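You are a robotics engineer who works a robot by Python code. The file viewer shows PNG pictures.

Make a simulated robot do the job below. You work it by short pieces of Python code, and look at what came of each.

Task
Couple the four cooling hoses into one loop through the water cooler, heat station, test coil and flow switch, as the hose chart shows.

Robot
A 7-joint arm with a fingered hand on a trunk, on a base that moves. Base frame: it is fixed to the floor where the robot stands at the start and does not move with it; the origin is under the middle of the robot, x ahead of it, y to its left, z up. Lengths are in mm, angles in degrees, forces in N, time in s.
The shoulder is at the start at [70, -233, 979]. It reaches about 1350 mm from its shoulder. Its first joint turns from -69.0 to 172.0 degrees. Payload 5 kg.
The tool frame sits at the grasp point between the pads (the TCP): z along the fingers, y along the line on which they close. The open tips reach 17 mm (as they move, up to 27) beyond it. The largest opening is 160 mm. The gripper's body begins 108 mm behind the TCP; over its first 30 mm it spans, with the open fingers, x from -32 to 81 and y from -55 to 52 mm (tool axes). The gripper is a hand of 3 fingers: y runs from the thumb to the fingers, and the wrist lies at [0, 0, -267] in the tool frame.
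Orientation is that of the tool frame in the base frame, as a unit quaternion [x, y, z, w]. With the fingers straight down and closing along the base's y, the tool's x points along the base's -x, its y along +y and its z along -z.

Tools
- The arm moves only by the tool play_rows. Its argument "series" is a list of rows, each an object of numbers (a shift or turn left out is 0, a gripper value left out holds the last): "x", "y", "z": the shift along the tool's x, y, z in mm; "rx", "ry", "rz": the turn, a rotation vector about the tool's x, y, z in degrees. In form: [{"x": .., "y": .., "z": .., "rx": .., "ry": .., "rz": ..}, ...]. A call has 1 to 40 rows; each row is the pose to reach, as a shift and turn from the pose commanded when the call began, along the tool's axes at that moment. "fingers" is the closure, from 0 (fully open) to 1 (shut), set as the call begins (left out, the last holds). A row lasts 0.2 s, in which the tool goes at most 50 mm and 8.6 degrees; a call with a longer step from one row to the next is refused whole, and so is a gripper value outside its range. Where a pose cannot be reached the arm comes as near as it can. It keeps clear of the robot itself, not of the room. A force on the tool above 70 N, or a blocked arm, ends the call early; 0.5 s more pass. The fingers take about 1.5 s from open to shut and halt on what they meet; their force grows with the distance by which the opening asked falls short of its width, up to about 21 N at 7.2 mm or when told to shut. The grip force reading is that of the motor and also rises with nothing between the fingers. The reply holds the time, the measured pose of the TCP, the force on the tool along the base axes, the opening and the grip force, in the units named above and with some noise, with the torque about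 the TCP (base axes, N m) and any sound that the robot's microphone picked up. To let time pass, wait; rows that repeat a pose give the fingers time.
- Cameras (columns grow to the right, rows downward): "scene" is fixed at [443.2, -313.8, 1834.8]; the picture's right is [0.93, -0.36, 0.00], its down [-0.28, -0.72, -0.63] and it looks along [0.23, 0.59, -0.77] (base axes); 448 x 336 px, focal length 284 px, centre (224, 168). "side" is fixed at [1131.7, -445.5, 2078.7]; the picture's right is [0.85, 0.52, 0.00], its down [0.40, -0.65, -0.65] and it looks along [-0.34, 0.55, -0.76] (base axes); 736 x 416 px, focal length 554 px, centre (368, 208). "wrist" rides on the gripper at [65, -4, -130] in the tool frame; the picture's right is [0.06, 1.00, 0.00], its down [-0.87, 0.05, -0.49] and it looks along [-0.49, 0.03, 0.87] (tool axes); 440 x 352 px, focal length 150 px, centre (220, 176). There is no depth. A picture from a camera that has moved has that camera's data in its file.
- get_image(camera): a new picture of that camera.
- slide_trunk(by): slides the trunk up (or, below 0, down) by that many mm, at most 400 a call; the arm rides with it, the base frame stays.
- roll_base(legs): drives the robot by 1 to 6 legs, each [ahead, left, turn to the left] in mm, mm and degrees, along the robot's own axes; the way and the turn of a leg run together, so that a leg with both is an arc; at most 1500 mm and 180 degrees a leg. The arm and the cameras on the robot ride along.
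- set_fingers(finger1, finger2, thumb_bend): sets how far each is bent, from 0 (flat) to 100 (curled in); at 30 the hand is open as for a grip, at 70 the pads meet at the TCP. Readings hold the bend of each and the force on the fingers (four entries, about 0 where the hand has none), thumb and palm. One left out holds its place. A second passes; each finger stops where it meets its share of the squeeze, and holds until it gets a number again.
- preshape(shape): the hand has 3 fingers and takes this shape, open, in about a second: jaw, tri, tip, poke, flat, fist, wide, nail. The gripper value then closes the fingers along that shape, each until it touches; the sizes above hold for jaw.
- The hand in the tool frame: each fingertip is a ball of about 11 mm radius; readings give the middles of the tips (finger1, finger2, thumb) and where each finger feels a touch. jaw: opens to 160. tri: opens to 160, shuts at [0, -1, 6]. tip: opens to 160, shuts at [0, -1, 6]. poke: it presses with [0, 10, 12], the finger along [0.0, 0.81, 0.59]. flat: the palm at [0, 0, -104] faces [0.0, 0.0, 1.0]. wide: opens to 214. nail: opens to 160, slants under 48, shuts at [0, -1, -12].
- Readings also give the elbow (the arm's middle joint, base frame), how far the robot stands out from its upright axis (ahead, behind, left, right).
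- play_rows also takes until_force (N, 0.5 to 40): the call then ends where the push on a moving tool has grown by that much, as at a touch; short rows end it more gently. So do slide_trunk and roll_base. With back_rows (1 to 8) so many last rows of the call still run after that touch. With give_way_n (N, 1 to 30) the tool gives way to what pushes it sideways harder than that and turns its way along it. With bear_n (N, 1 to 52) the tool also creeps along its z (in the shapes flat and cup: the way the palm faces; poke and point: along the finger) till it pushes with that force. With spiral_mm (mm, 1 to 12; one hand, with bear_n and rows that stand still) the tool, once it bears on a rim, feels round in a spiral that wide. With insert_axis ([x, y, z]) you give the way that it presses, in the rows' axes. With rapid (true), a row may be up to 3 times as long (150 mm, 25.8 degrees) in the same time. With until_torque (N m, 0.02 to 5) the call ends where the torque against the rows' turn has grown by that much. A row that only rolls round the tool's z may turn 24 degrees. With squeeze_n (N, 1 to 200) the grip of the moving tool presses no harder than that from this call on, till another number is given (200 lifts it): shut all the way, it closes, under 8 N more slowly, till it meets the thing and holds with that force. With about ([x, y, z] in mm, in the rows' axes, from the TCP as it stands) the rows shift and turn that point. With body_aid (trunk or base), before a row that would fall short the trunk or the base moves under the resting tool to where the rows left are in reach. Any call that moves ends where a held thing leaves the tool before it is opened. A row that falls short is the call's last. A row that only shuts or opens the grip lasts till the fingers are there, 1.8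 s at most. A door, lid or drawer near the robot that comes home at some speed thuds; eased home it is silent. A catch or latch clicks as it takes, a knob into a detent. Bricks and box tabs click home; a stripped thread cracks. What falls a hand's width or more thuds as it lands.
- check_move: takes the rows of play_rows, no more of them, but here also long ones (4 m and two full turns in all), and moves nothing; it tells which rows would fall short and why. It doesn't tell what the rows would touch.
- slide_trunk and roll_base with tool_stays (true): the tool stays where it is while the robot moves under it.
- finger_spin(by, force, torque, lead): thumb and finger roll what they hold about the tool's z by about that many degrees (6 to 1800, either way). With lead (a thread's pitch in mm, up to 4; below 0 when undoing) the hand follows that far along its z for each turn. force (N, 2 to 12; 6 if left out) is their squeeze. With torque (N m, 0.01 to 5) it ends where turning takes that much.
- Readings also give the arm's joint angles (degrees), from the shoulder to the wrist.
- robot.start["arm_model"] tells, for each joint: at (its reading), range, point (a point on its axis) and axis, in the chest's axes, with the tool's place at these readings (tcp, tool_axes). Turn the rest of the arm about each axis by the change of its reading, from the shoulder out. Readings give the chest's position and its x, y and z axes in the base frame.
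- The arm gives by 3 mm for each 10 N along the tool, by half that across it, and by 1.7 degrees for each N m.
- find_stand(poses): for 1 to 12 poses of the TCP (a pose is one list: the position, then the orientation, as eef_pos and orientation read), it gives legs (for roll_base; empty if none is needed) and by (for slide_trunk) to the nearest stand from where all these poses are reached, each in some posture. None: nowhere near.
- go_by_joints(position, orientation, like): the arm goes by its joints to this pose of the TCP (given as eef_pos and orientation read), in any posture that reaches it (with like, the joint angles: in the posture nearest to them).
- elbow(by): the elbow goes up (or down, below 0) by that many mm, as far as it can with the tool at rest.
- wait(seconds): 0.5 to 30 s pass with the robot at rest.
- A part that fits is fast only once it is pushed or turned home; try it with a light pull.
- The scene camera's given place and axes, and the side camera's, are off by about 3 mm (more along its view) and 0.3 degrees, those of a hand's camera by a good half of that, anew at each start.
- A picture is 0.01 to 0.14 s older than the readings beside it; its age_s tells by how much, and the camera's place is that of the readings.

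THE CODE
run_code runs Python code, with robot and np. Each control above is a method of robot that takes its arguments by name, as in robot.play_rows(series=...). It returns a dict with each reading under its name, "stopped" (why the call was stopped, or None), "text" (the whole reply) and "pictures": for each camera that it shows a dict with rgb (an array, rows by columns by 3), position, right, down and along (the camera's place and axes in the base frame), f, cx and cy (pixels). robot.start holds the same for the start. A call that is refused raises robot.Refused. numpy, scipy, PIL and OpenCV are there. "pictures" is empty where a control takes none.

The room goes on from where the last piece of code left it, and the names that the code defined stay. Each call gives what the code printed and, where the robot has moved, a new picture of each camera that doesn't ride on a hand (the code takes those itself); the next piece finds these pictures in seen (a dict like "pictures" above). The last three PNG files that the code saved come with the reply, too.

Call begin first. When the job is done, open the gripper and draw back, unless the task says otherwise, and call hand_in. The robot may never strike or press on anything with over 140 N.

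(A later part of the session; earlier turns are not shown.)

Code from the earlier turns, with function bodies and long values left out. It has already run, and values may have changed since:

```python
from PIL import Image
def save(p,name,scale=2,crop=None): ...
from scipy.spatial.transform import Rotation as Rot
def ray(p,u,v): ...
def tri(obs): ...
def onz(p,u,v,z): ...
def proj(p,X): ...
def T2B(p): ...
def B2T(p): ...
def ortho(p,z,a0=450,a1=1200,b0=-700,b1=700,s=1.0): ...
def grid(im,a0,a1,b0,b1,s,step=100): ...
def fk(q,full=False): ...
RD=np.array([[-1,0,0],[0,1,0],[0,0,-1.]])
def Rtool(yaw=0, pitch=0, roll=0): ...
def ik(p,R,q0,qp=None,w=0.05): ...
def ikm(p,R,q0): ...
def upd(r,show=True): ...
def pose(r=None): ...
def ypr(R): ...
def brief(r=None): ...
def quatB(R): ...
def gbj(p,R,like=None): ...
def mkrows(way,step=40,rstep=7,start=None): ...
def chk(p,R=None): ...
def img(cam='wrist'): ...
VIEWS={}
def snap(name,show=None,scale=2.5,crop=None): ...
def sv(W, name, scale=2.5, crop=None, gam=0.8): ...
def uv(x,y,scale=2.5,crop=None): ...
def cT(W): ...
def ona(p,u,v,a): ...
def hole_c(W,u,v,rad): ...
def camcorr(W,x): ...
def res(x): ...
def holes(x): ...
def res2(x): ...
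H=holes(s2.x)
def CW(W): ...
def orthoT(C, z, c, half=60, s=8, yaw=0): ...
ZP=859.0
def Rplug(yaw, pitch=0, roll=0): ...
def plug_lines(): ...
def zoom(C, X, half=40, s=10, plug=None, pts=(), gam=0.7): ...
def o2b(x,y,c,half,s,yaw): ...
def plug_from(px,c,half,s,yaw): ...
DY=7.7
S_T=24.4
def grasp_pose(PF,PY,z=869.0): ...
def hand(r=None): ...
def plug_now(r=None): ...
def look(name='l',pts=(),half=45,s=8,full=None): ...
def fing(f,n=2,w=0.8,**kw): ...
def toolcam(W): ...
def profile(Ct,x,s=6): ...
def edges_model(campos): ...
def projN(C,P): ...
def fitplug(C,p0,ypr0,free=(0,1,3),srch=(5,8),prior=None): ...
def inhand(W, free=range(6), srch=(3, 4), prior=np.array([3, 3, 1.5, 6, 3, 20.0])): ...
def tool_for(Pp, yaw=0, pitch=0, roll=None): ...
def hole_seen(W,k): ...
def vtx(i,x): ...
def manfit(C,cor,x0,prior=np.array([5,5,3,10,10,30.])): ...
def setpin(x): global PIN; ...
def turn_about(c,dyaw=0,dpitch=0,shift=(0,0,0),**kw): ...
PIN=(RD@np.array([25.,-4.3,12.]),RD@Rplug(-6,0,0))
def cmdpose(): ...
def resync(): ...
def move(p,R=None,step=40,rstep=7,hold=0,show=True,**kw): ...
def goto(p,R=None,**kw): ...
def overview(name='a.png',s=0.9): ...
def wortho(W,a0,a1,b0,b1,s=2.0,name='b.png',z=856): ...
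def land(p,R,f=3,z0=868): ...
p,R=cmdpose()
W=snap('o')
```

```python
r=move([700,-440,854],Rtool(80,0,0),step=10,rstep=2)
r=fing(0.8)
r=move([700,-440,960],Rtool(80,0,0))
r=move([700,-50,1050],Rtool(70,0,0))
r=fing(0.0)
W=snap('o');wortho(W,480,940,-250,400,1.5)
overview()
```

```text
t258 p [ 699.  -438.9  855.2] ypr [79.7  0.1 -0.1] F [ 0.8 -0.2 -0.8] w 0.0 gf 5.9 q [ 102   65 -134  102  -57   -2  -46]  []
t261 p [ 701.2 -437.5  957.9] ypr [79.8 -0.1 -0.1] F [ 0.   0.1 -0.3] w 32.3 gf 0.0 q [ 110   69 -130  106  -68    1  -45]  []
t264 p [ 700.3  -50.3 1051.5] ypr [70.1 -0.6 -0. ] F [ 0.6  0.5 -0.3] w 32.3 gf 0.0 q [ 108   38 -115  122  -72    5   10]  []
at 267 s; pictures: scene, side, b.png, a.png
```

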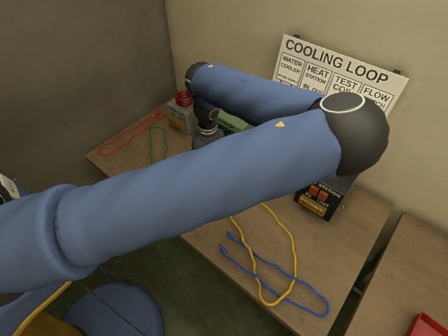

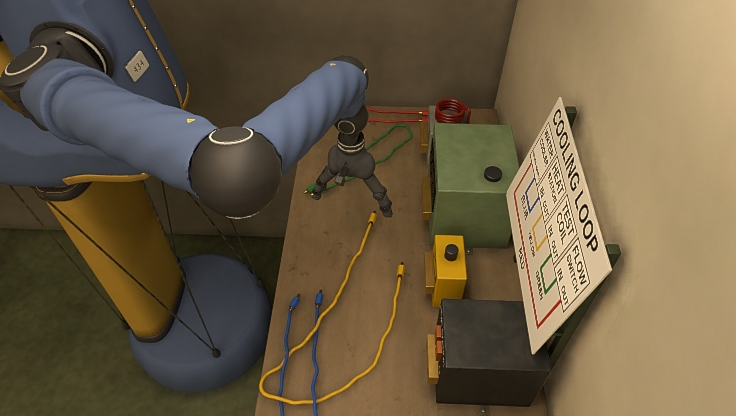

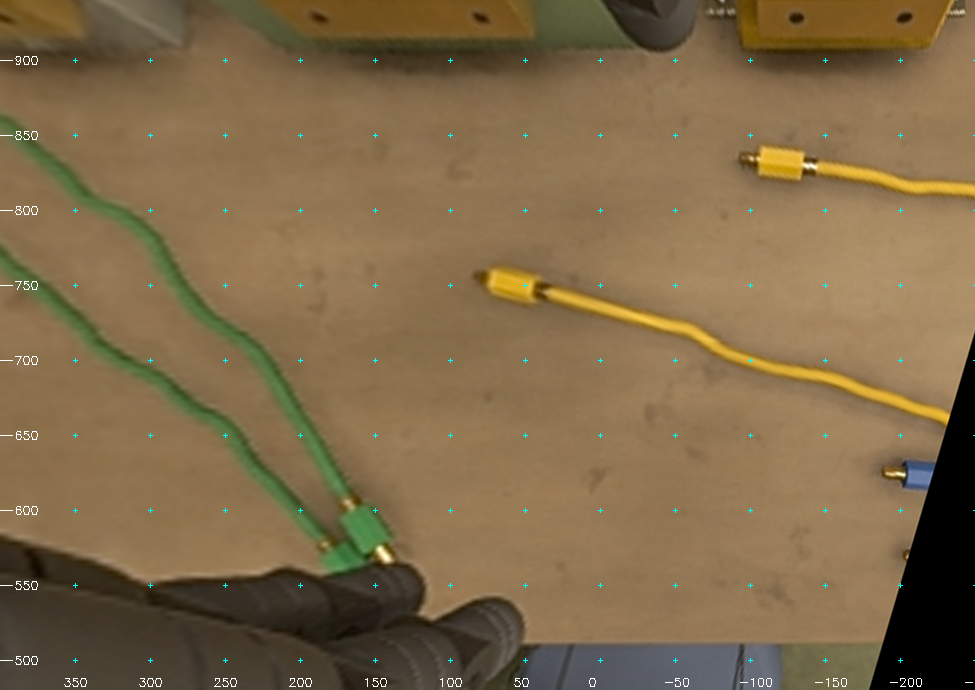

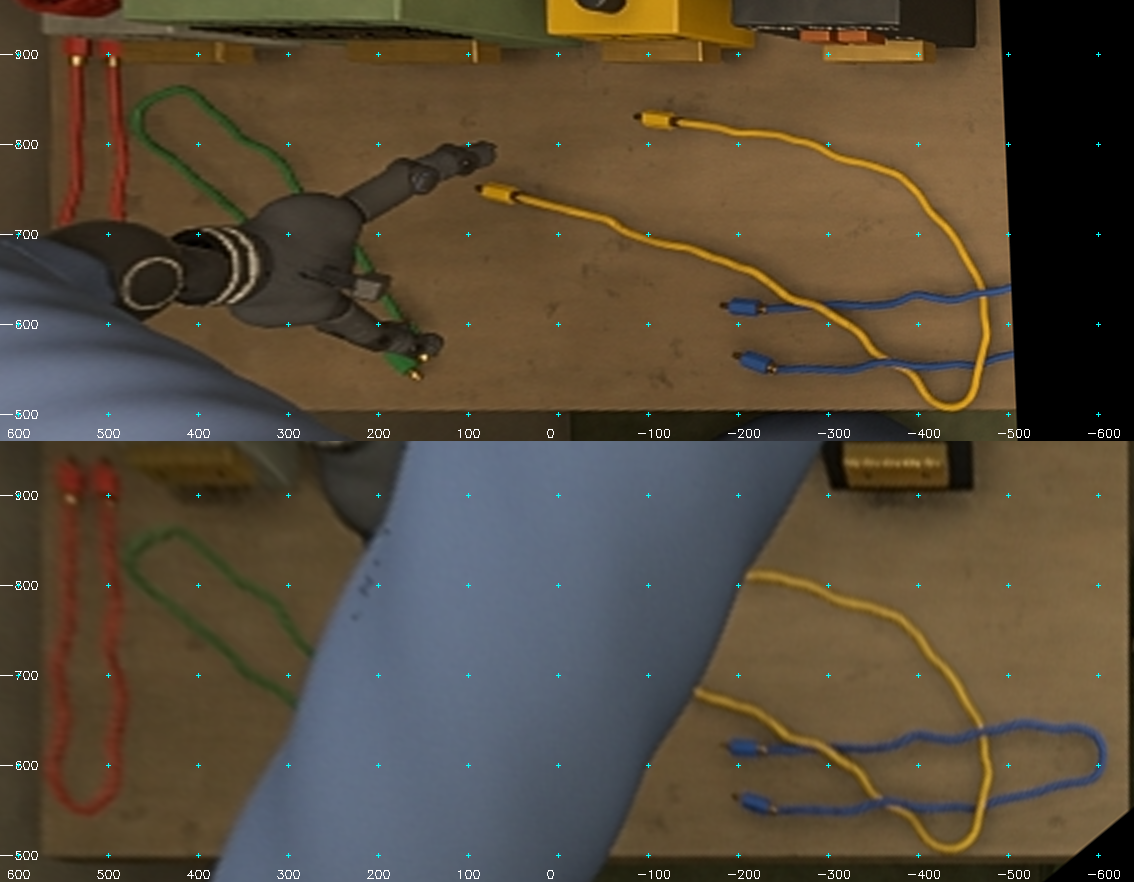

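```python
def measure(c,yaw,show=True,srch=(7.5,12),z=893,dy=None):
    # c: rough middle of the plug's body
    f=Rplug(yaw)[:,0];c=np.array([c[0],c[1],ZP])
    goto([*(c+f*22)[:2],z],Rtool(yaw+(DY if dy is None else dy),0),step=30)
    W=snap('m');x,sc=fitplug(CW(W),c+f*14,[yaw,0,0],srch=srch);print('plug',x,'score %.1f'%sc)
    if show: Image.fromarray(zoom(CW(W),x[:3]-f*14,50,4,(x[:3],Rplug(*x[3:])))).save('b.png')
    return x
def grab(x,off=0,dy=None,st=None):
    global PIN
    dy=DY if dy is None else dy;st=S_T if st is None else st
    f=Rplug(x[3])[:,0];R=Rtool(x[3]+dy,0,0.5);p=x[:3]-f*st+R[:,1]*(1.5+off)
    r=land(p,R,z0=872)
    if pose()[0][2]>852.5: print('landed high');return False
    r=upd(robot.play_rows(series=[{}]*6,fingers=1.0,squeeze_n=5,bear_n=3));resync();hand()
    p,R=pose();r=move(p+[0,0,24],R,step=4)
    if r['stopped']: return False
    r=fing(1.0,n=3,w=0,squeeze_n=12)
    PIN=(RD@np.array([st+1,-4,10.]),RD@Rplug(-dy,-2,0))
    W=snap('l');PIN=inhand(W);look(half=32,s=7);return True
r=fing(0.81)
x=measure((751,59),77)
grab(x)
```

```text
t273 p [756.4  81.4 893.6] ypr [84.5 -0.   0. ] F [-0.   0.4 -0.5] w 31.8 gf 0.0 q [  94   22 -118  104  -64   -3   -4]  []
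plug [750.59  67.58 859.    77.57   0.     0.  ] score 9.1
t275 p [744.1  43.1 871.3] ypr [85.7  0.   0.4] F [ 0.7 -0.5 -0.5] w 31.8 gf 0.0 q [  93   25 -119  106  -63   -5   -8]  []
t279 p [742.5  42.9 847.8] ypr [85.7 -0.2  0.4] F [-1.1  0.3  1.3] w 31.8 gf 0.0 q [  90   24 -120  104  -61   -6   -9] STOP:stopped in row 18: the force on the tool changed by as much as was asked; the commanded pose now lies on the row's line, as far along as the tool got []
  tips [[15.1, 25.8, -12.1], [-16.0, 25.5, -12.6], [-0.1, -27.0, -13.6]] ff [0.4, 0.1, 0.1, 0.1, 0.9, 0.0] touch [[13.1, 20.1, -0.4], None, [-0.1, -26.8, -2.2]] bend [67.0, 68.0, 53.0]
t281 p [744.   42.5 848.2] ypr [85.7 -0.2  0.4] F [ 0.8 -2.9  4.1] w 12.9 gf 4.6 q [  90   24 -120  104  -61   -6   -9]  []
  tips [[14.9, 14.8, -12.1], [-15.6, 15.4, -12.5], [-0.7, -20.3, -14.2]] ff [2.8, 3.3, 0.0, 0.0, 5.4, 0.0] touch [[13.7, 9.6, -6.8], [-13.8, 8.4, -7.0], [-1.0, -12.7, -8.2]] bend [73.0, 73.0, 56.0]
t282 p [742.4  42.9 870.7] ypr [85.7 -0.2  0.4] F [-0.2 -0.7 -0.1] w 12.7 gf 4.7 q [  92   25 -119  105  -62   -6   -8]  []
  in hand (fwd,left,up,yaw,pitch,roll) [23.4  -5.97 10.61 -8.71 -1.5   3.76] score 8.7
t284 p [742.4  43.  870.5] ypr [85.7 -0.2  0.4] F [ 0.2 -0.  -0.1] w 10.1 gf 11.4 q [  92   25 -119  105  -62   -6   -8]  []
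  tips [[14.9, 14.8, -12.1], [-15.4, 14.1, -12.5], [0.9, -19.1, -13.4]] ff [4.1, 4.8, 0.0, 0.1, 8.6, 0.0] touch [[13.5, 5.8, -9.9], [-13.5, 5.6, -9.3], [-0.8, -11.2, -8.2]] bend [73.0, 73.0, 57.0]
at 284 s; pictures: scene, side, b.png, a.png
```

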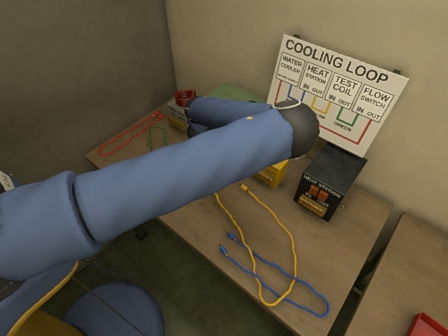

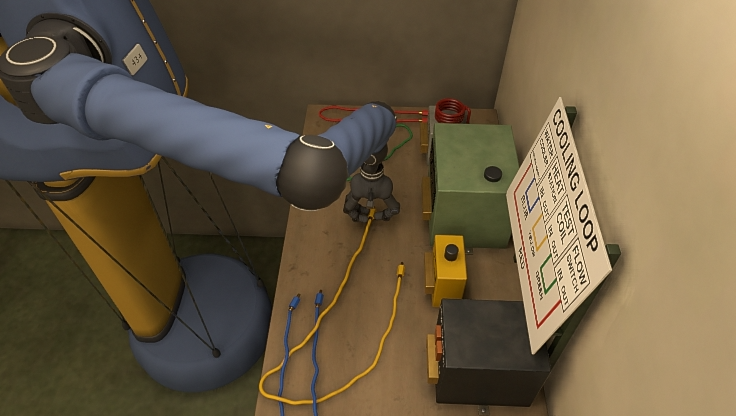

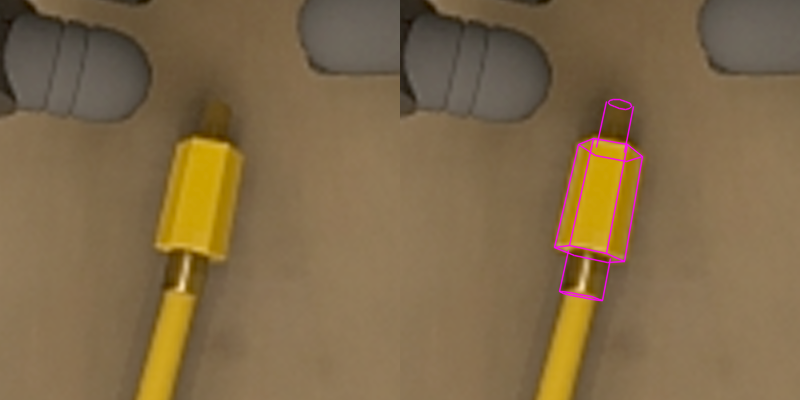

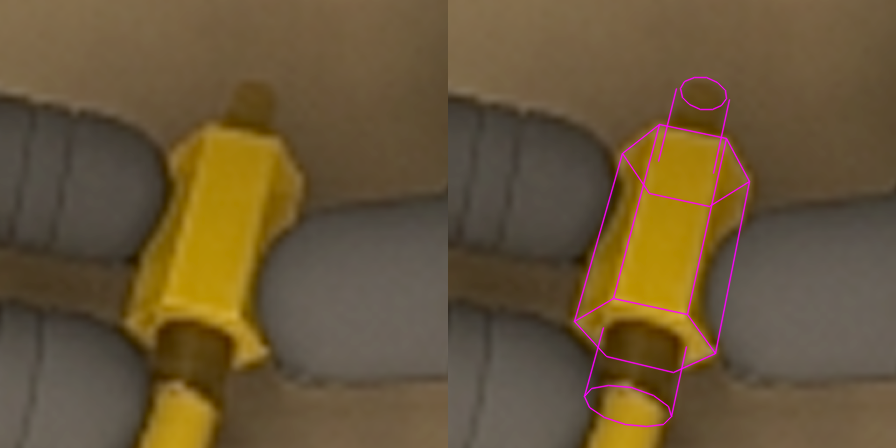

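```python
r=move([770,10,960],Rtool(55,0),step=12,rstep=3)
r=move([810,-28,1120],Rtool(15,0,10),step=12,rstep=3);hand()
W1=snap('e1')
tp,tR=tool_for([900,-28,1125],0,0,25)
r=goto(tp,tR,step=10,rstep=3);hand()
W=snap('e2');PIN=inhand(W)
ed=[np.array([a,-28.2,1081]) for a in (908,950,1000,1148)]+[np.array([908,b,1081]) for b in (10,50)]
Image.fromarray(np.hstack([zoom(CW(w),ed[0],70,5,None,ed)[:,700:] for w in (W1,W)])).save('a.png')
```

```text
t288 p [769.9  10.4 960.5] ypr [54.7  0.1 -0.1] F [-0.4  0.7 -0.2] w 10.1 gf 12.3 q [  96   30 -114  107  -69   -1   21]  []
t292 p [ 810.6  -29.8 1118.8] ypr [15.   0.2  9.9] F [-0.9 -1.1 -0.8] w 10.0 gf 11.8 q [ 105   38 -107  105  -72   15   52]  []
  tips [[15.3, 14.1, -10.5], [-15.4, 14.1, -12.5], [0.9, -19.1, -13.4]] ff [2.4, 5.4, 0.0, 0.0, 8.8, 0.1] touch [[14.4, 5.4, -9.7], [-14.3, 6.1, -10.8], [-0.4, -10.8, -8.9]] bend [73.0, 73.0, 57.0]
t294 p [ 875.6  -22.1 1116.1] ypr [ 9.2  5.4 24.8] F [-0.3 -1.2 -0.5] w 9.9 gf 11.5 q [ 100   44 -103   99  -60   18   51]  []
  tips [[15.3, 14.1, -10.5], [-15.4, 14.1, -12.5], [0.9, -19.1, -13.4]] ff [2.2, 5.4, 0.0, 0.0, 8.8, 0.0] touch [[13.8, 5.1, -9.5], [-14.1, 5.8, -9.4], [-1.9, -10.3, -8.5]] bend [73.0, 73.0, 57.0]
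  in hand (fwd,left,up,yaw,pitch,roll) [24.29 -2.76  9.69 -5.06  1.32  4.08] score 7.9
at 295 s; pictures: scene, side, a.png
```

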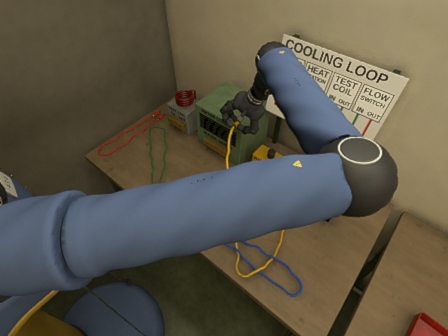

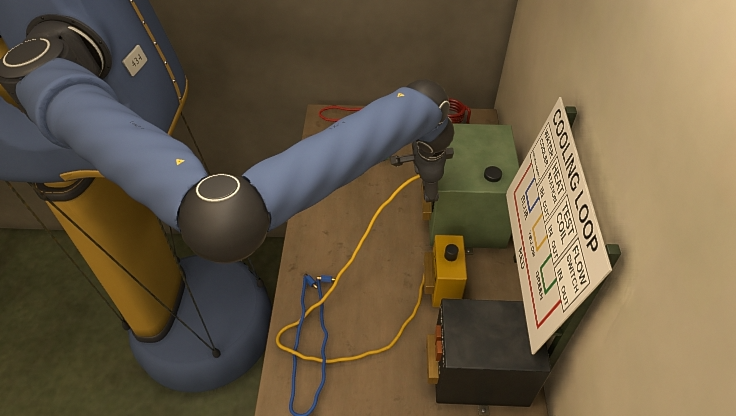

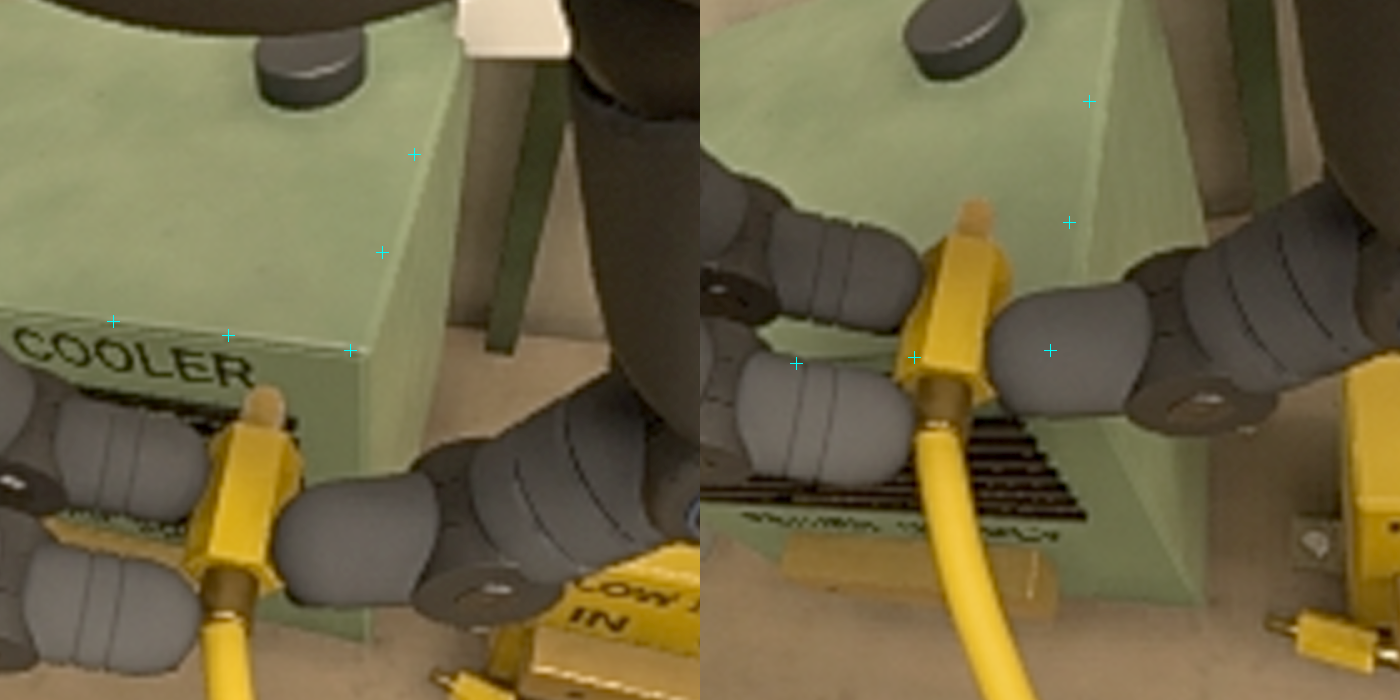

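```python
C1,C2=CW(W1),CW(W)
def zuv(C,X,x,y,half,s):
    u0,v0=proj(C,X);return u0-(x/s-half),v0-(y/s-half)
for z in (1075,1081,1087):
    print(z,[onz(C1,*zuv(C1,ed[0],x_,y_,70,5),z)[:2] for x_,y_ in ((368,350),(400,243),(440,115),(100,314))],[onz(C2,*zuv(C2,ed[0],x_,y_,70,5),z)[:2] for x_,y_ in ((418,5),(402,140),(386,285),(120,355))])
print(tri([(C1,*zuv(C1,ed[0],368,350,70,5)),(CW(VIEWS['c0']),*uv(741,218))]))
```

```text
1075 [array([914.44, -32.01]), array([962.46, -31.44]), array([1032.89,  -31.22]), array([916.22,  60.7 ])] [array([1056.61,  -30.94]), array([988.18, -31.92]), array([932.31, -33.04]), array([914.86,  47.62])]
1081 [array([908.83, -33.34]), array([955.18, -32.79]), array([1023.15,  -32.58]), array([910.55,  56.13])] [array([1046.91,  -33.13]), array([981.15, -34.08]), array([927.47, -35.16]), array([910.7 ,  42.35])]
1087 [array([903.22, -34.67]), array([947.89, -34.14]), array([1013.4 ,  -33.94]), array([904.87,  51.56])] [array([1037.22,  -35.33]), array([974.13, -36.24]), array([922.63, -37.27]), array([906.55,  37.08])]
(array([ 920.82,  -21.59, 1076.49]), [11.3, 11.3])
at 295 s; pictures: none, as the robot has not moved
```

```python
EDGE=np.array([945,-33.2,1081.])
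def seat_approach(E=EDGE,yaw=0,roll=22):
    e=Rot.from_matrix(RD@PIN[1]).as_euler('ZYX',degrees=True)
    Rp=Rplug(yaw,0,roll+e[2]);up=Rp[:,2]
    tp,tR=tool_for(E+up*(8+22)+Rp[:,1]*0.8,yaw,0,roll);goto(tp,tR,step=10,rstep=3)
    tp,tR=tool_for(E+up*(8+6)+Rp[:,1]*0.8,yaw,0,roll);goto(tp,tR,step=4)
    fing(1.0,n=2,w=0.5,squeeze_n=5);hand()
    r=move(tp-up*12,tR,step=0.7,until_force=2);hand()
    pl=plug_now();print('gap to edge (plug frame)',Rp.T@(pl[0]-E))
    return up
up=seat_approach()
W=look(half=32,s=7)
```

```text
t297 p [ 921.1  -42.3 1098.9] ypr [ 5.6  0.6 22.2] F [-1.  -0.  -0.9] w 9.9 gf 11.9 q [ 100   39 -106   88  -64   22   48]  []
t298 p [ 922.   -35.5 1083.5] ypr [ 5.6  0.6 22.2] F [ 0.2 -0.1 -0.8] w 9.9 gf 12.1 q [  98   38 -106   88  -63   22   48]  []
  tips [[15.3, 14.1, -10.5], [-15.2, 13.4, -11.2], [0.9, -19.1, -13.4]] ff [1.4, 4.1, 0.1, 0.1, 6.1, 0.0] touch [[14.2, 4.9, -10.0], [-13.7, 6.1, -8.6], [-0.9, -10.4, -9.9]] bend [73.0, 73.0, 57.0]
t301 p [ 920.3  -34.5 1085.1] ypr [ 5.6  0.6 22.2] F [ 0.2 -0.5  1. ] w 8.7 gf 4.8 q [  98   38 -106   88  -63   22   48] STOP:stopped in row 5: the force on the tool changed by as much as was asked; the commanded pose now lies on the row's line, as far along as the tool got []
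  tips [[14.5, 11.9, -13.2], [-15.2, 13.4, -11.2], [0.9, -19.1, -13.4]] ff [0.9, 3.3, 0.0, 0.1, 5.0, 0.1] touch [[14.1, 3.7, -3.2], [-16.1, 5.7, -7.8], [-2.1, -9.0, -7.8]] bend [74.0, 73.0, 57.0]
gap to edge (plug frame) [-0.05  0.75 13.31]
t301 p [ 920.4  -34.5 1085.1] ypr [ 5.6  0.6 22.2] F [ 0.1 -1.2  1.1] w 8.7 gf 5.3 q [  98   38 -106   88  -63   22   48]  []
  tips [[14.5, 11.9, -13.2], [-15.2, 13.4, -11.2], [0.9, -19.1, -13.4]] ff [0.9, 3.3, 0.0, 0.1, 4.9, 0.1] touch [[14.3, 4.0, -2.5], [-16.0, 7.5, -6.9], [-1.3, -10.5, -8.4]] bend [74.0, 73.0, 57.0]
at 301 s; pictures: scene, side, a.png
```

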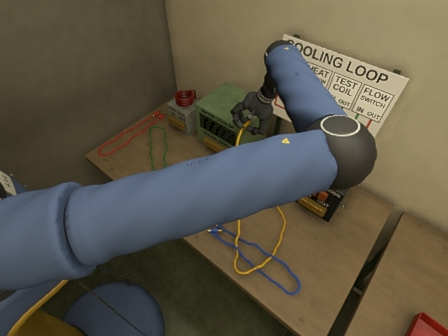

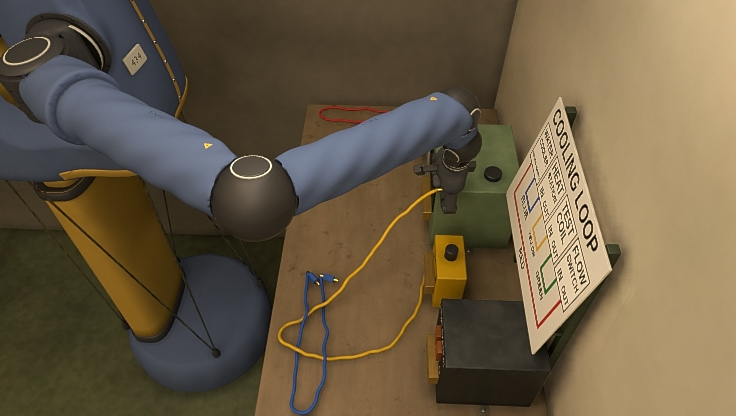

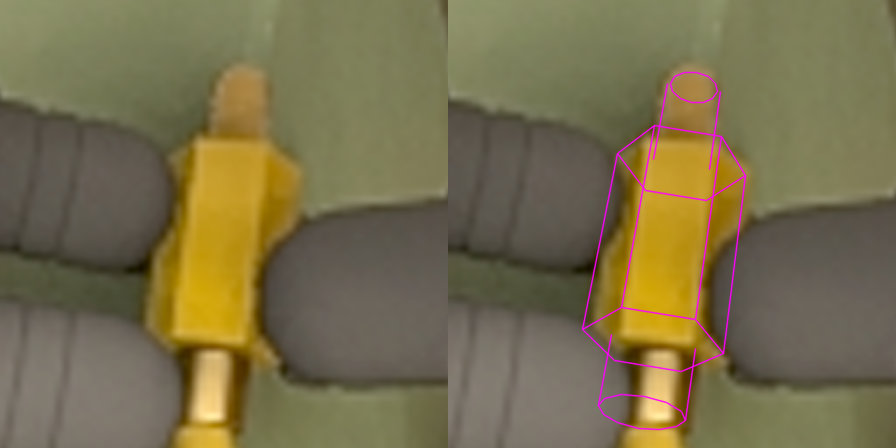

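```python
p,R=pose()
for d in (4,6.5,8.5):
    r=move(p-up*d,R,step=0.8,until_force=10);hand()
    pl=plug_now();print('gap',(pl[0]-EDGE)@up)
    if r['stopped']: break
W=look(half=32,s=7)
```

```text
t303 p [ 921.5  -33.7 1083.1] ypr [ 5.6  0.7 22. ] F [-0.5 -3.4  6.1] w 9.8 gf 5.4 q [  98   38 -105   88  -63   21   48]  []
  tips [[14.5, 11.9, -13.2], [-15.2, 14.3, -10.6], [0.4, -17.8, -14.3]] ff [2.3, 4.5, 0.0, 0.1, 9.4, 0.0] touch [[14.6, 4.4, -3.3], [-15.9, 6.5, -7.1], [-0.7, -10.6, -9.2]] bend [74.0, 73.0, 57.0]
gap 11.208571812503791
t304 p [ 920.8  -33.2 1082.5] ypr [ 5.6  0.7 22. ] F [-0.9 -3.9  9.1] w 10.3 gf 5.4 q [  98   38 -105   88  -63   21   48]  []
  tips [[14.5, 11.9, -13.2], [-15.2, 14.3, -10.6], [0.1, -18.4, -14.7]] ff [3.4, 5.3, 0.0, 0.0, 11.3, 0.1] touch [[14.0, 4.2, -5.5], [-14.9, 6.7, -8.3], [-2.2, -9.8, -8.7]] bend [74.0, 73.0, 57.0]
gap 10.439383376760455
t305 p [ 920.7  -32.9 1082.2] ypr [ 5.6  0.7 22. ] F [ 0.7 -6.4 12.5] w 10.7 gf 4.8 q [  98   38 -105   88  -63   21   48]  []
  tips [[14.5, 11.9, -13.2], [-15.8, 14.5, -12.6], [0.1, -18.4, -14.7]] ff [3.6, 5.5, 0.0, 0.0, 12.8, 0.1] touch [[14.4, 3.8, -5.9], [-15.9, 6.7, -8.1], [-0.3, -10.0, -8.8]] bend [74.0, 73.0, 57.0]
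gap 10.050396709918669
t305 p [ 920.8  -32.9 1082.2] ypr [ 5.6  0.7 22. ] F [-0.8 -5.7 11.1] w 10.7 gf 5.2 q [  98   38 -105   88  -63   21   48]  []
  tips [[14.5, 11.9, -13.2], [-15.8, 14.5, -12.6], [0.1, -18.4, -14.7]] ff [3.7, 5.4, 0.0, 0.0, 12.8, 0.0] touch [[13.5, 3.7, -6.3], [-15.0, 7.1, -8.5], [-1.1, -10.3, -8.5]] bend [74.0, 73.0, 57.0]
at 305 s; pictures: scene, side, a.png
```

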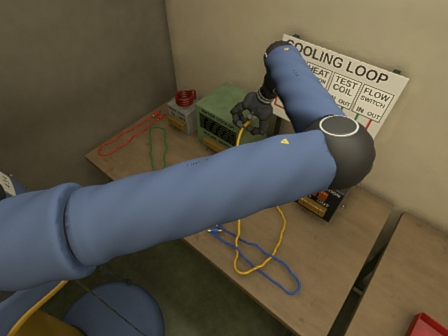

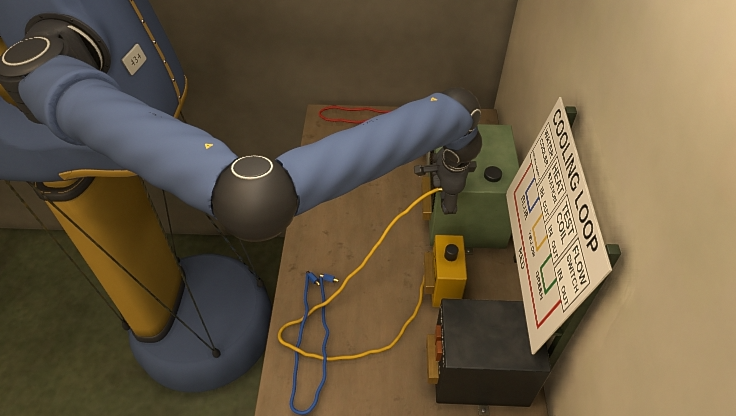

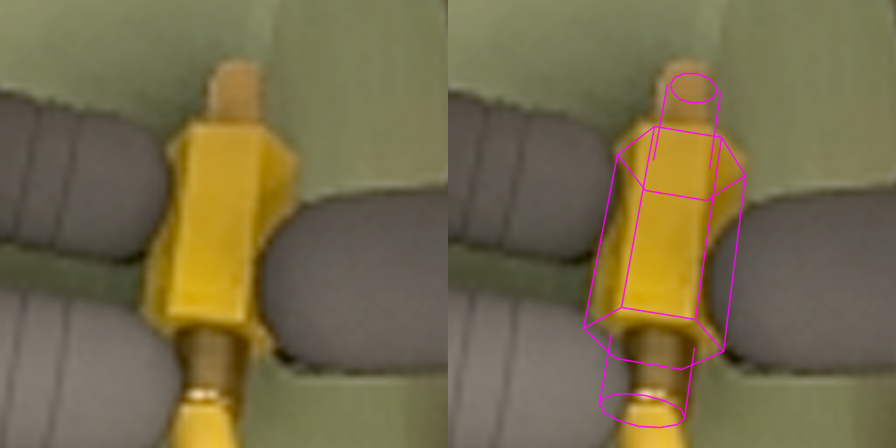

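```python
r=upd(robot.play_rows(series=[{}]*4,fingers=1.0,squeeze_n=15));hand()
p,R=pose();resync()
r=move(p+up*25,R,step=3);hand()
r=move([850,-20,1125],Rtool(10,0,0),step=8,rstep=3);hand()
W=snap('l');PIN=inhand(W);look(half=32,s=7);
```

```text
t306 p [ 920.8  -32.9 1082.1] ypr [ 5.6  0.7 22. ] F [-0.7 -5.8 10.3] w 10.7 gf 5.7 q [  98   38 -105   88  -63   21   48]  []
  tips [[14.5, 11.9, -13.2], [-15.3, 14.9, -11.5], [0.1, -18.4, -14.7]] ff [3.3, 5.5, 0.0, 0.0, 12.6, 0.0] touch [[14.8, 3.9, -7.2], [-15.5, 6.3, -8.2], [-0.8, -10.2, -9.3]] bend [74.0, 73.0, 57.0]
t308 p [ 920.1  -40.5 1098.8] ypr [ 5.6  0.6 22. ] F [-0.6 -0.4 -0.2] w 3.4 gf 15.0 q [  99   39 -105   88  -64   22   48]  []
  tips [[14.5, 6.0, -16.0], [-15.2, 14.5, -10.4], [0.0, -16.1, -12.8]] ff [0.0, 9.5, 0.0, 0.1, 10.7, 0.0] touch [None, [-14.1, 6.6, -7.4], [-3.4, -9.1, -2.5]] bend [77.0, 73.0, 59.0]
t311 p [ 850.6  -21.6 1125.5] ypr [ 9.8  0.1 -0. ] F [-0.  -0.4 -0.7] w 2.4 gf 14.6 q [ 112   29 -117  100  -71   15   59]  []
  tips [[14.4, 5.4, -15.0], [-15.2, 14.5, -10.4], [0.0, -16.1, -12.8]] ff [0.1, 11.7, 0.0, 0.0, 11.8, 0.0] touch [None, [-13.2, 6.5, -6.6], [-6.0, -9.1, -3.0]] bend [77.0, 73.0, 59.0]
  in hand (fwd,left,up,yaw,pitch,roll) [ 23.27  -1.72   7.76  -4.71   2.88 -20.46] score 6.5
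t312 p [ 851.   -20.8 1125.5] ypr [ 9.8 -0.  -0.1] F [ 0.2 -0.3 -0.5] w 2.4 gf 15.6 q [ 112   29 -117  100  -71   15   59]  []
  tips [[14.4, 5.4, -15.0], [-15.2, 14.5, -10.4], [0.0, -16.1, -12.8]] ff [0.0, 11.9, 0.1, 0.0, 11.7, 0.0] touch [None, [-12.6, 6.5, -6.2], [-6.0, -7.8, -3.2]] bend [77.0, 73.0, 59.0]
at 312 s; pictures: scene, side, a.png
```

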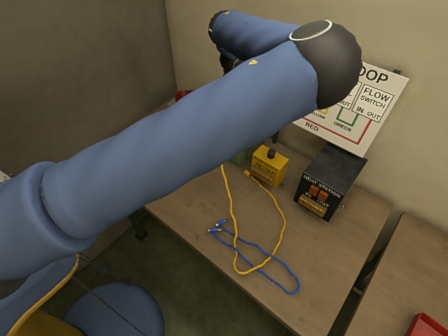

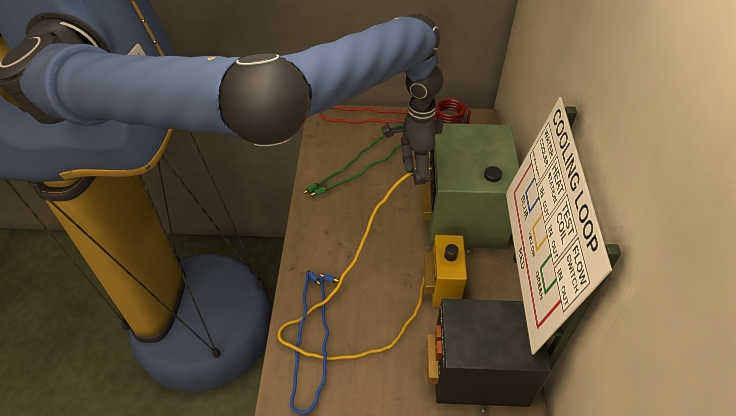

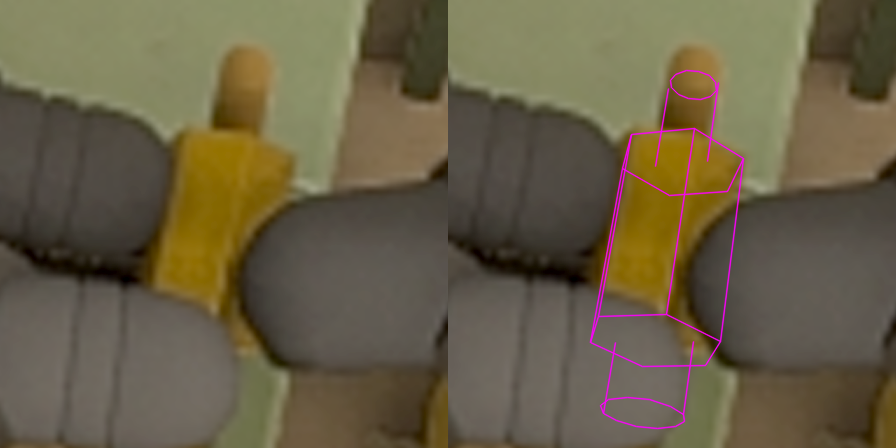

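```python
r=move([790,10,1000],Rtool(30,0,0),step=12,rstep=3);hand()
r=move([760,40,885],Rtool(60,0,0),step=10,rstep=3);hand()
r=move([760,40,850],Rtool(60,0,0),step=1.5,until_force=2);hand()
r=fing(0.81)
p,R=pose();r=move(p+[0,0,45],R,step=10)
W=snap('l','b.png',1.5)
overview()
```

```text
t315 p [791.4  10.7 999.8] ypr [30.1 -0.   0.2] F [ 0.4  1.  -0.7] w 2.4 gf 14.9 q [ 104   27 -121  106  -64    6   46]  []
  tips [[14.4, 5.4, -15.0], [-15.2, 14.5, -10.4], [0.0, -16.1, -12.8]] ff [0.0, 12.0, 0.0, 0.1, 11.8, 0.0] touch [None, [-12.6, 7.2, -5.5], [-5.6, -7.5, -3.0]] bend [77.0, 73.0, 59.0]
t318 p [759.   40.1 884.2] ypr [59.7 -0.2 -0. ] F [-0.4  0.9 -0.8] w 2.4 gf 14.8 q [  96   23 -124  104  -59   -2   18]  []
  tips [[14.4, 5.4, -15.0], [-15.2, 14.5, -10.4], [0.0, -16.1, -12.8]] ff [0.0, 11.4, 0.1, 0.0, 12.1, 0.0] touch [None, [-13.3, 6.2, -6.2], [-6.5, -7.9, -3.7]] bend [77.0, 73.0, 59.0]
t323 p [761.4  41.5 857.1] ypr [59.7 -0.3 -0. ] F [0.7 1.8 0.9] w 1.6 gf 14.5 q [  94   23 -124  102  -58   -4   17] STOP:stopped in row 22: the force on the tool changed by as much as was asked; the commanded pose now lies on the row's line, as far along as the tool got []
  tips [[14.4, 5.4, -15.0], [-14.3, 13.2, -9.5], [0.6, -14.6, -13.5]] ff [1.7, 11.7, 0.0, 0.0, 13.2, 0.0] touch [[7.6, 3.7, -6.6], [-14.5, 7.5, -5.6], [-6.2, -7.2, -2.8]] bend [77.0, 72.0, 60.0]
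t326 p [759.8  39.8 902.5] ypr [59.7 -0.1 -0.1] F [-0.   0.4 -0.1] w 31.9 gf 0.1 q [  96   24 -122  105  -60   -2   19]  []
at 327 s; pictures: scene, side, b.png, a.png
```

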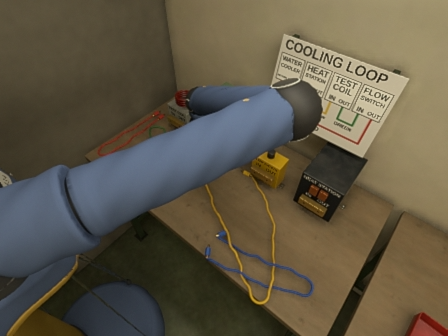

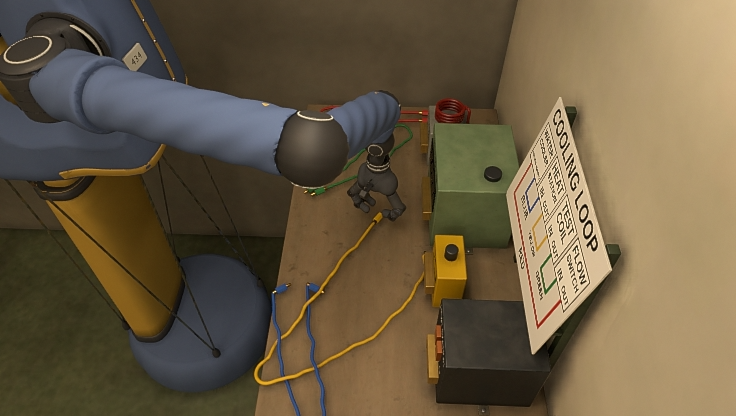

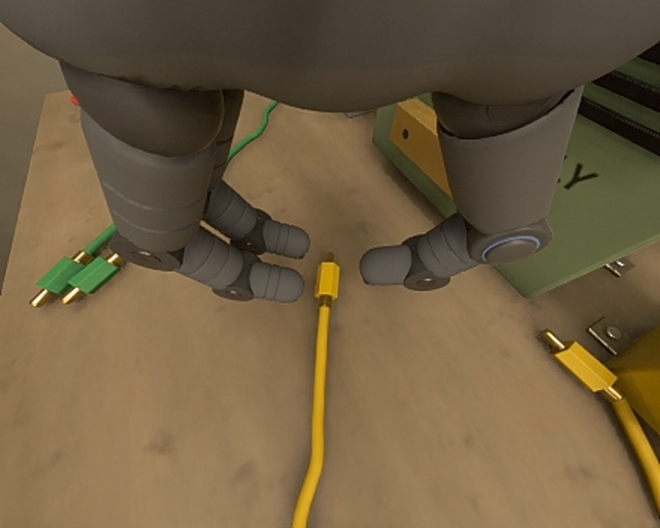

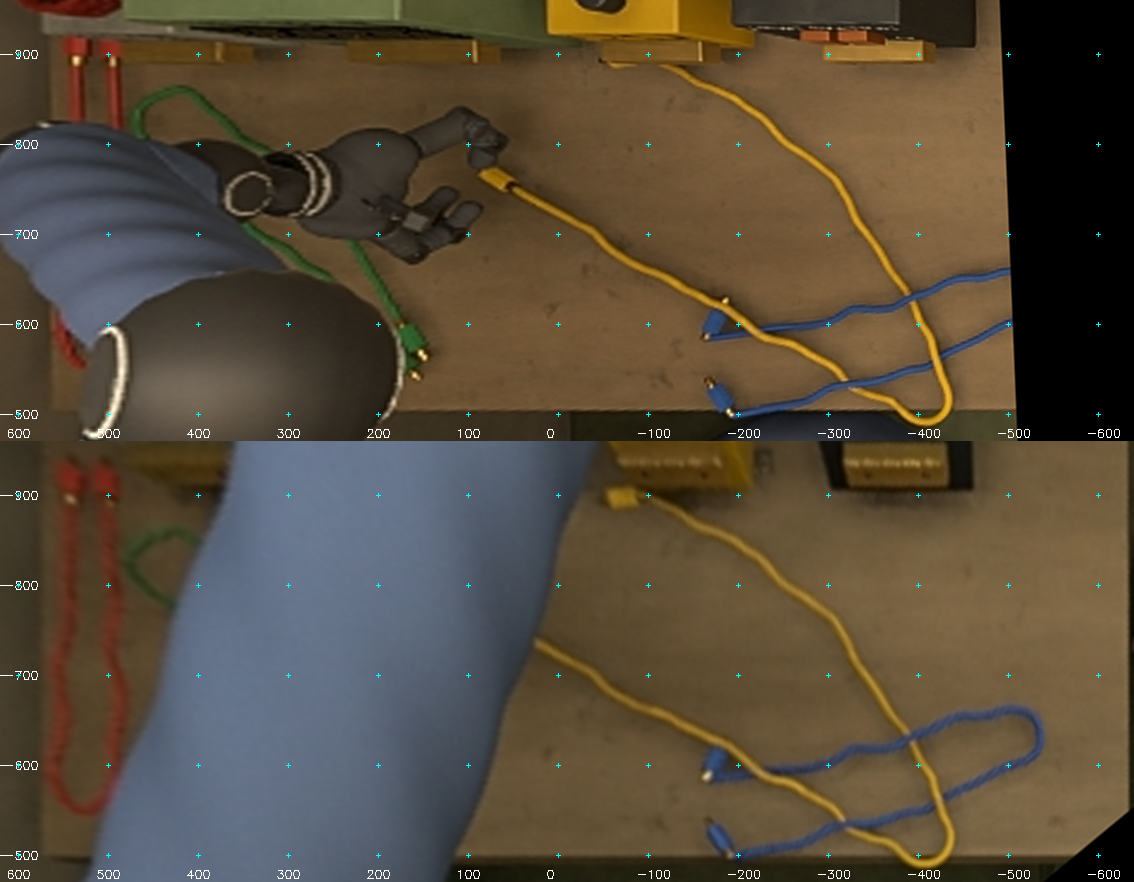

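```python
x=measure((760,50),58,show=False)
ok=grab(x,st=23)
r=fing(1.0,n=3,w=0.5,squeeze_n=200);brief();hand()
W=snap('l');PIN=inhand(W);look(half=32,s=7);
```

```text
t328 p [770.4  69.2 893.2] ypr [66.3  0.1 -0.4] F [-0.3 -0.1  0. ] w 31.9 gf 0.1 q [  96   21 -123  103  -59   -1   13]  []
plug [772.3   67.1  859.    57.84   0.     0.  ] score 8.7
t330 p [757.3  49.  871.6] ypr [65.9  0.2  0.3] F [ 0.2  0.4 -0.1] w 31.9 gf 0.1 q [  95   22 -124  104  -58   -3   12]  []
t334 p [758.4  48.7 848.8] ypr [65.9  0.2  0.3] F [-0.5  1.1  0.8] w 30.8 gf 0.0 q [  93   22 -124  102  -57   -4   11] STOP:stopped in row 17: the force on the tool changed by as much as was asked; the commanded pose now lies on the row's line, as far along as the tool got []
  tips [[14.8, 26.2, -12.6], [-14.5, 25.9, -11.4], [0.3, -27.3, -14.6]] ff [0.0, 0.6, 0.0, 0.0, 0.1, 0.0] touch [None, [-12.4, 19.4, -1.2], None] bend [67.0, 67.0, 53.0]
t337 p [758.   48.7 848.3] ypr [65.9  0.3  0.4] F [-0.6 -0.3  3.8] w 12.6 gf 4.9 q [  93   22 -124  102  -57   -4   11]  []
  tips [[14.9, 15.0, -12.3], [-15.1, 15.7, -12.9], [0.1, -19.9, -14.0]] ff [2.3, 3.4, 0.1, 0.0, 5.3, 0.0] touch [[16.0, 7.1, -11.0], [-13.8, 7.0, -9.3], [-1.5, -10.7, -10.2]] bend [73.0, 73.0, 57.0]
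t338 p [757.7  49.9 871.6] ypr [65.9  0.3  0.4] F [-0.6 -0.4  0. ] w 11.9 gf 5.0 q [  94   23 -123  104  -58   -3   12]  []
  in hand (fwd,left,up,yaw,pitch,roll) [ 23.13  -2.92   9.28  -7.91  -2.86 -13.4 ] score 8.2
t340 p [757.9  49.7 871.1] ypr [65.9  0.2  0.3] F [-0.3  0.3 -0.7] w 11.4 gf 11.7 q [  94   23 -123  104  -59   -3   12]  []
  tips [[14.9, 15.0, -12.3], [-15.1, 15.7, -12.9], [0.5, -19.1, -14.2]] ff [4.0, 4.9, 0.0, 0.0, 9.9, 0.0] touch [[15.8, 6.3, -11.0], [-13.8, 7.0, -9.3], [-1.1, -9.7, -11.2]] bend [73.0, 73.0, 57.0]
t342 p [757.9  49.7 871.1] ypr [65.9  0.2  0.3] F [-0.2 -0.1 -0.1] w 10.4 gf 20.7 q [  94   23 -123  104  -59   -3   12]  []
  tips [[14.9, 15.0, -12.3], [-15.1, 15.7, -12.9], [0.0, -18.4, -14.1]] ff [7.1, 8.7, 0.0, 0.1, 17.2, 0.0] touch [[16.3, 7.3, -10.5], [-13.9, 7.4, -8.6], [-0.9, -10.0, -11.1]] bend [73.0, 73.0, 58.0]
  in hand (fwd,left,up,yaw,pitch,roll) [22.81 -2.4   9.18 -5.81 -3.46 -7.66] score 8.6
t342 p [757.9  49.7 871.2] ypr [65.9  0.2  0.3] F [ 0.8 -0.1 -0.6] w 10.4 gf 21.1 q [  94   23 -123  104  -59   -3   12]  []
  tips [[14.9, 15.0, -12.3], [-15.1, 15.7, -12.9], [0.0, -18.4, -14.1]] ff [7.1, 8.8, 0.1, 0.0, 17.2, 0.1] touch [[15.0, 6.1, -11.1], [-14.4, 7.1, -10.1], [-1.0, -9.8, -10.2]] bend [73.0, 73.0, 58.0]
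at 343 s; pictures: scene, side, a.png
```

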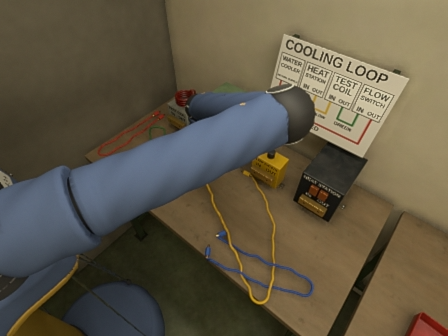

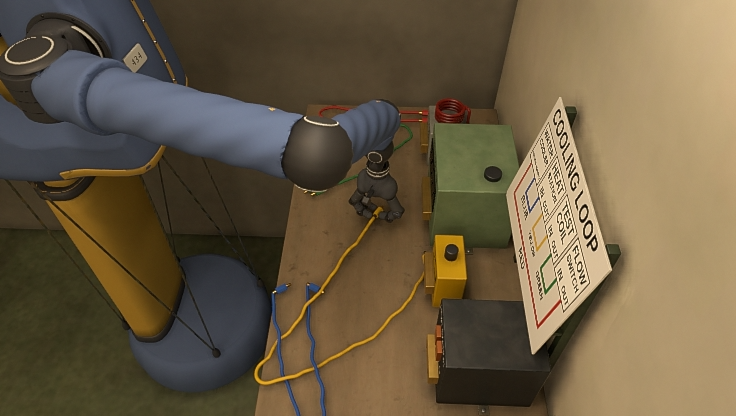

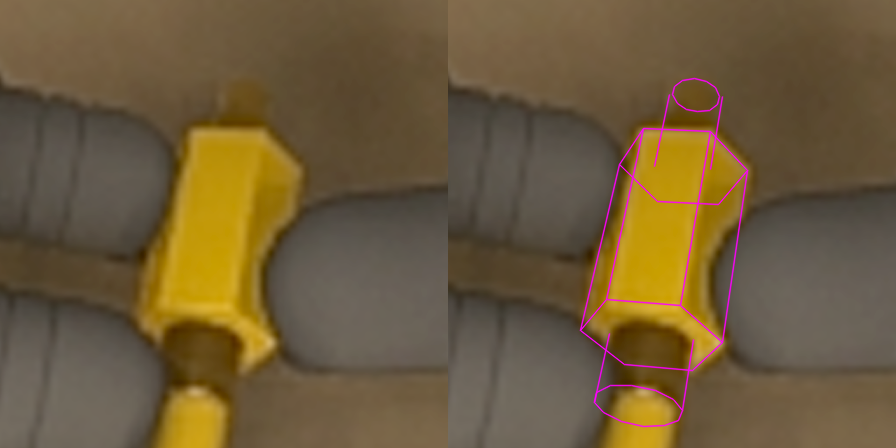

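```python
r=move([770,200,900],Rtool(66,0),step=12,rstep=3);hand()
r=move([800,450,900],Rtool(45,1),step=12,rstep=3);hand()
tp,tR=tool_for(H['TIN']+[-45,0,0])
r=move([825,430,900],tR,step=8,rstep=3)
r=goto(tp,tR,step=8,rstep=3)
W=snap('l');PIN=inhand(W);Y=hole_seen(W,'TIN')
W=look(pts=[H['TIN']],half=45,s=6)
```

```text
t346 p [771.5 200.5 898.5] ypr [65.5 -0.2  0.1] F [-0.   0.8  0.2] w 10.4 gf 21.0 q [  93    9 -118   95  -63    1   19]  []
  tips [[14.9, 15.0, -12.3], [-15.1, 15.7, -12.9], [0.0, -18.4, -14.1]] ff [6.9, 8.9, 0.1, 0.0, 17.1, 0.1] touch [[15.6, 7.6, -10.2], [-13.7, 6.4, -8.9], [-0.9, -10.2, -11.5]] bend [73.0, 73.0, 58.0]
t351 p [801.6 449.1 899.2] ypr [45.   0.9  0. ] F [-0.8 -0.8 -0.5] w 9.9 gf 21.2 q [  88  -15 -113   66  -68    6   36]  []
  tips [[15.1, 13.8, -12.4], [-14.3, 14.7, -10.9], [0.0, -18.4, -14.1]] ff [6.2, 8.6, 0.0, 0.0, 16.7, 0.0] touch [[15.8, 5.8, -9.9], [-15.0, 8.1, -9.1], [-1.9, -9.7, -9.4]] bend [73.0, 73.0, 58.0]
t354 p [825.2 429.9 899.9] ypr [ 5.8  3.1 -0.6] F [ 0.1 -0.4 -1.1] w 9.8 gf 21.5 q [  84  -12 -107   65  -73   -2   71]  []
t357 p [818.7 370.4 900.5] ypr [ 5.9  3.  -0.5] F [ 0.2 -0.2 -0.8] w 9.7 gf 4.8 q [  85   -6 -106   73  -73   -4   73]  []
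  in hand (fwd,left,up,yaw,pitch,roll) [ 23.44  -1.45   7.5   -3.96  -0.37 -10.23] score 8.0
  hole seen [885.16 370.88 910.4 ] off [ 0.   -0.69 -0.64]
t358 p [818.8 370.4 900.5] ypr [ 5.9  3.1 -0.4] F [ 0.1  0.4 -0.5] w 9.7 gf 4.8 q [  85   -6 -106   73  -73   -4   73]  []
  tips [[14.5, 14.1, -11.3], [-14.3, 14.7, -10.9], [0.0, -18.6, -13.3]] ff [1.9, 3.6, 0.0, 0.1, 6.2, 0.0] touch [[16.1, 6.0, -7.4], [-15.0, 6.6, -8.0], [-0.6, -10.0, -9.2]] bend [73.0, 72.0, 58.0]
at 358 s; pictures: scene, side, a.png
```

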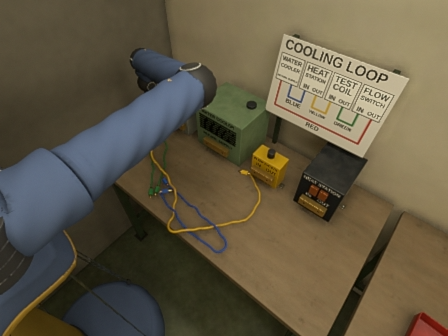

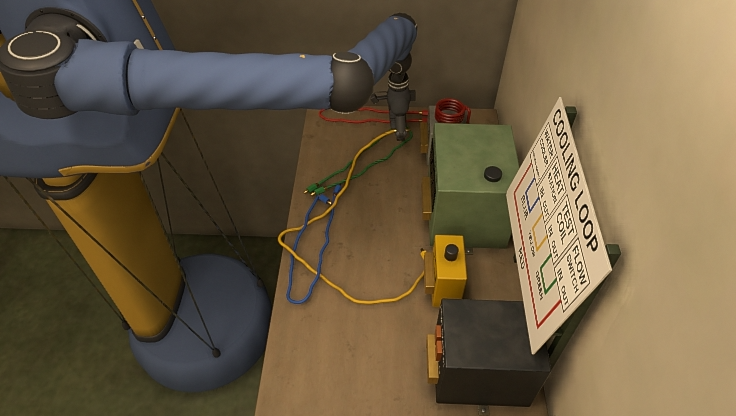

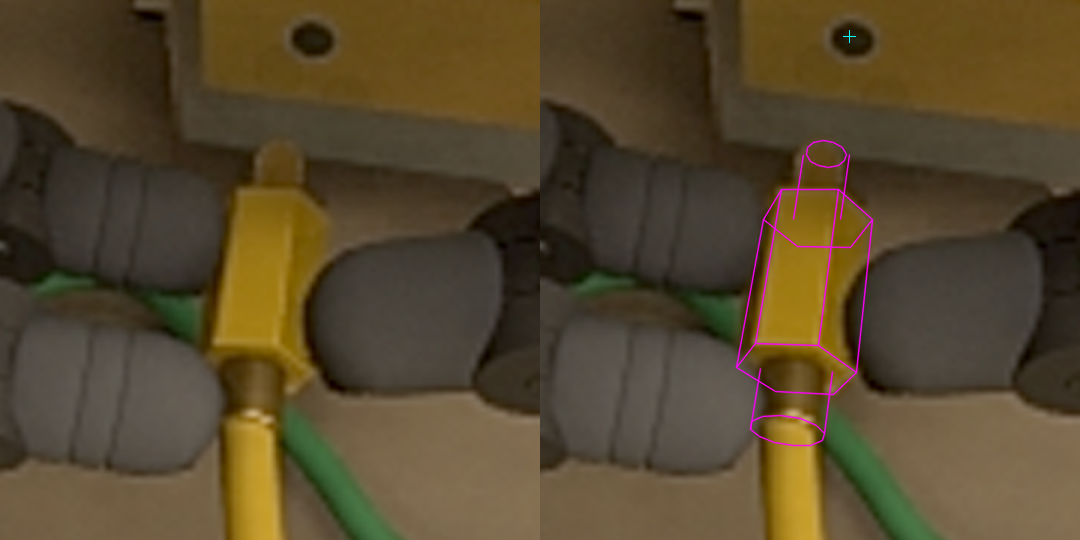

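```python
PIN=(RD@np.array([23.2,-1.4,7.9]),RD@Rplug(-3.6,2,-10))
tgt=H['TIN']+[0,-0.3,0]
tp,tR=tool_for(tgt+[-17,0,0])
r=move(tp,tR,step=6,squeeze_n=10,fingers=1.0);hand()
W=img();W['pose']=pose();pl=plug_now();print('tip',pl[0]+14*pl[1][:,0])
A=zoom(CW(W),pl[0]-pl[1][:,0]*10,32,7,pl,[H['TIN']])
ax=(tR.T@[1,0,0]).tolist()
r=upd(robot.play_rows(series=[{}]*12,bear_n=3,insert_axis=ax,give_way_n=1));resync();hand();print(r['text'][-200:])
W=img();W['pose']=pose();pl=plug_now();print('tip',pl[0]+14*pl[1][:,0])
Image.fromarray(np.vstack([A,zoom(CW(W),pl[0]-pl[1][:,0]*10,32,7,pl,[H['TIN']])])).save('a.png')
```

```text
t360 p [846.4 370.  904. ] ypr [ 3.6 -1.9  0.1] F [-0.2  0.1  0.1] w 9.6 gf 4.5 q [  87   -8 -109   65  -72    6   70]  []
  tips [[14.5, 14.1, -11.3], [-14.3, 14.7, -10.9], [0.0, -18.6, -13.3]] ff [1.5, 3.7, 0.1, 0.1, 6.2, 0.0] touch [[14.7, 4.8, -8.8], [-15.1, 6.7, -7.9], [0.2, -9.7, -8.9]] bend [73.0, 72.0, 57.0]
tip [883.91 370.13 911.16]
t362 p [852.7 371.1 903.2] ypr [ 3.6 -1.9  0.1] F [-1.9  0.   0.5] w 5.9 gf 10.1 q [  87   -8 -109   64  -72    7   69]  []
  tips [[14.9, 11.3, -12.2], [-14.7, 13.4, -11.0], [-0.2, -15.8, -13.1]] ff [2.6, 5.5, 0.0, 0.1, 9.2, 0.1] touch [[9.3, 4.3, -2.6], [-11.5, 6.5, -3.7], [4.5, -9.5, -2.1]] bend [74.0, 73.0, 58.0]
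, y, heading: [-6.0, 145.0, 28.1]
stands out: [851.0, 280.0, 332.0, 312.0]
chest position: [0.2, 148.2, 1440.8]
chest axes: [[0.8808, 0.4734, -0.0052], [-0.4734, 0.8808, 0.0006], [0.0049, 0.002, 1.0]]
tip [890.23 371.2  910.36]
at 362 s; pictures: scene, side, a.png
```

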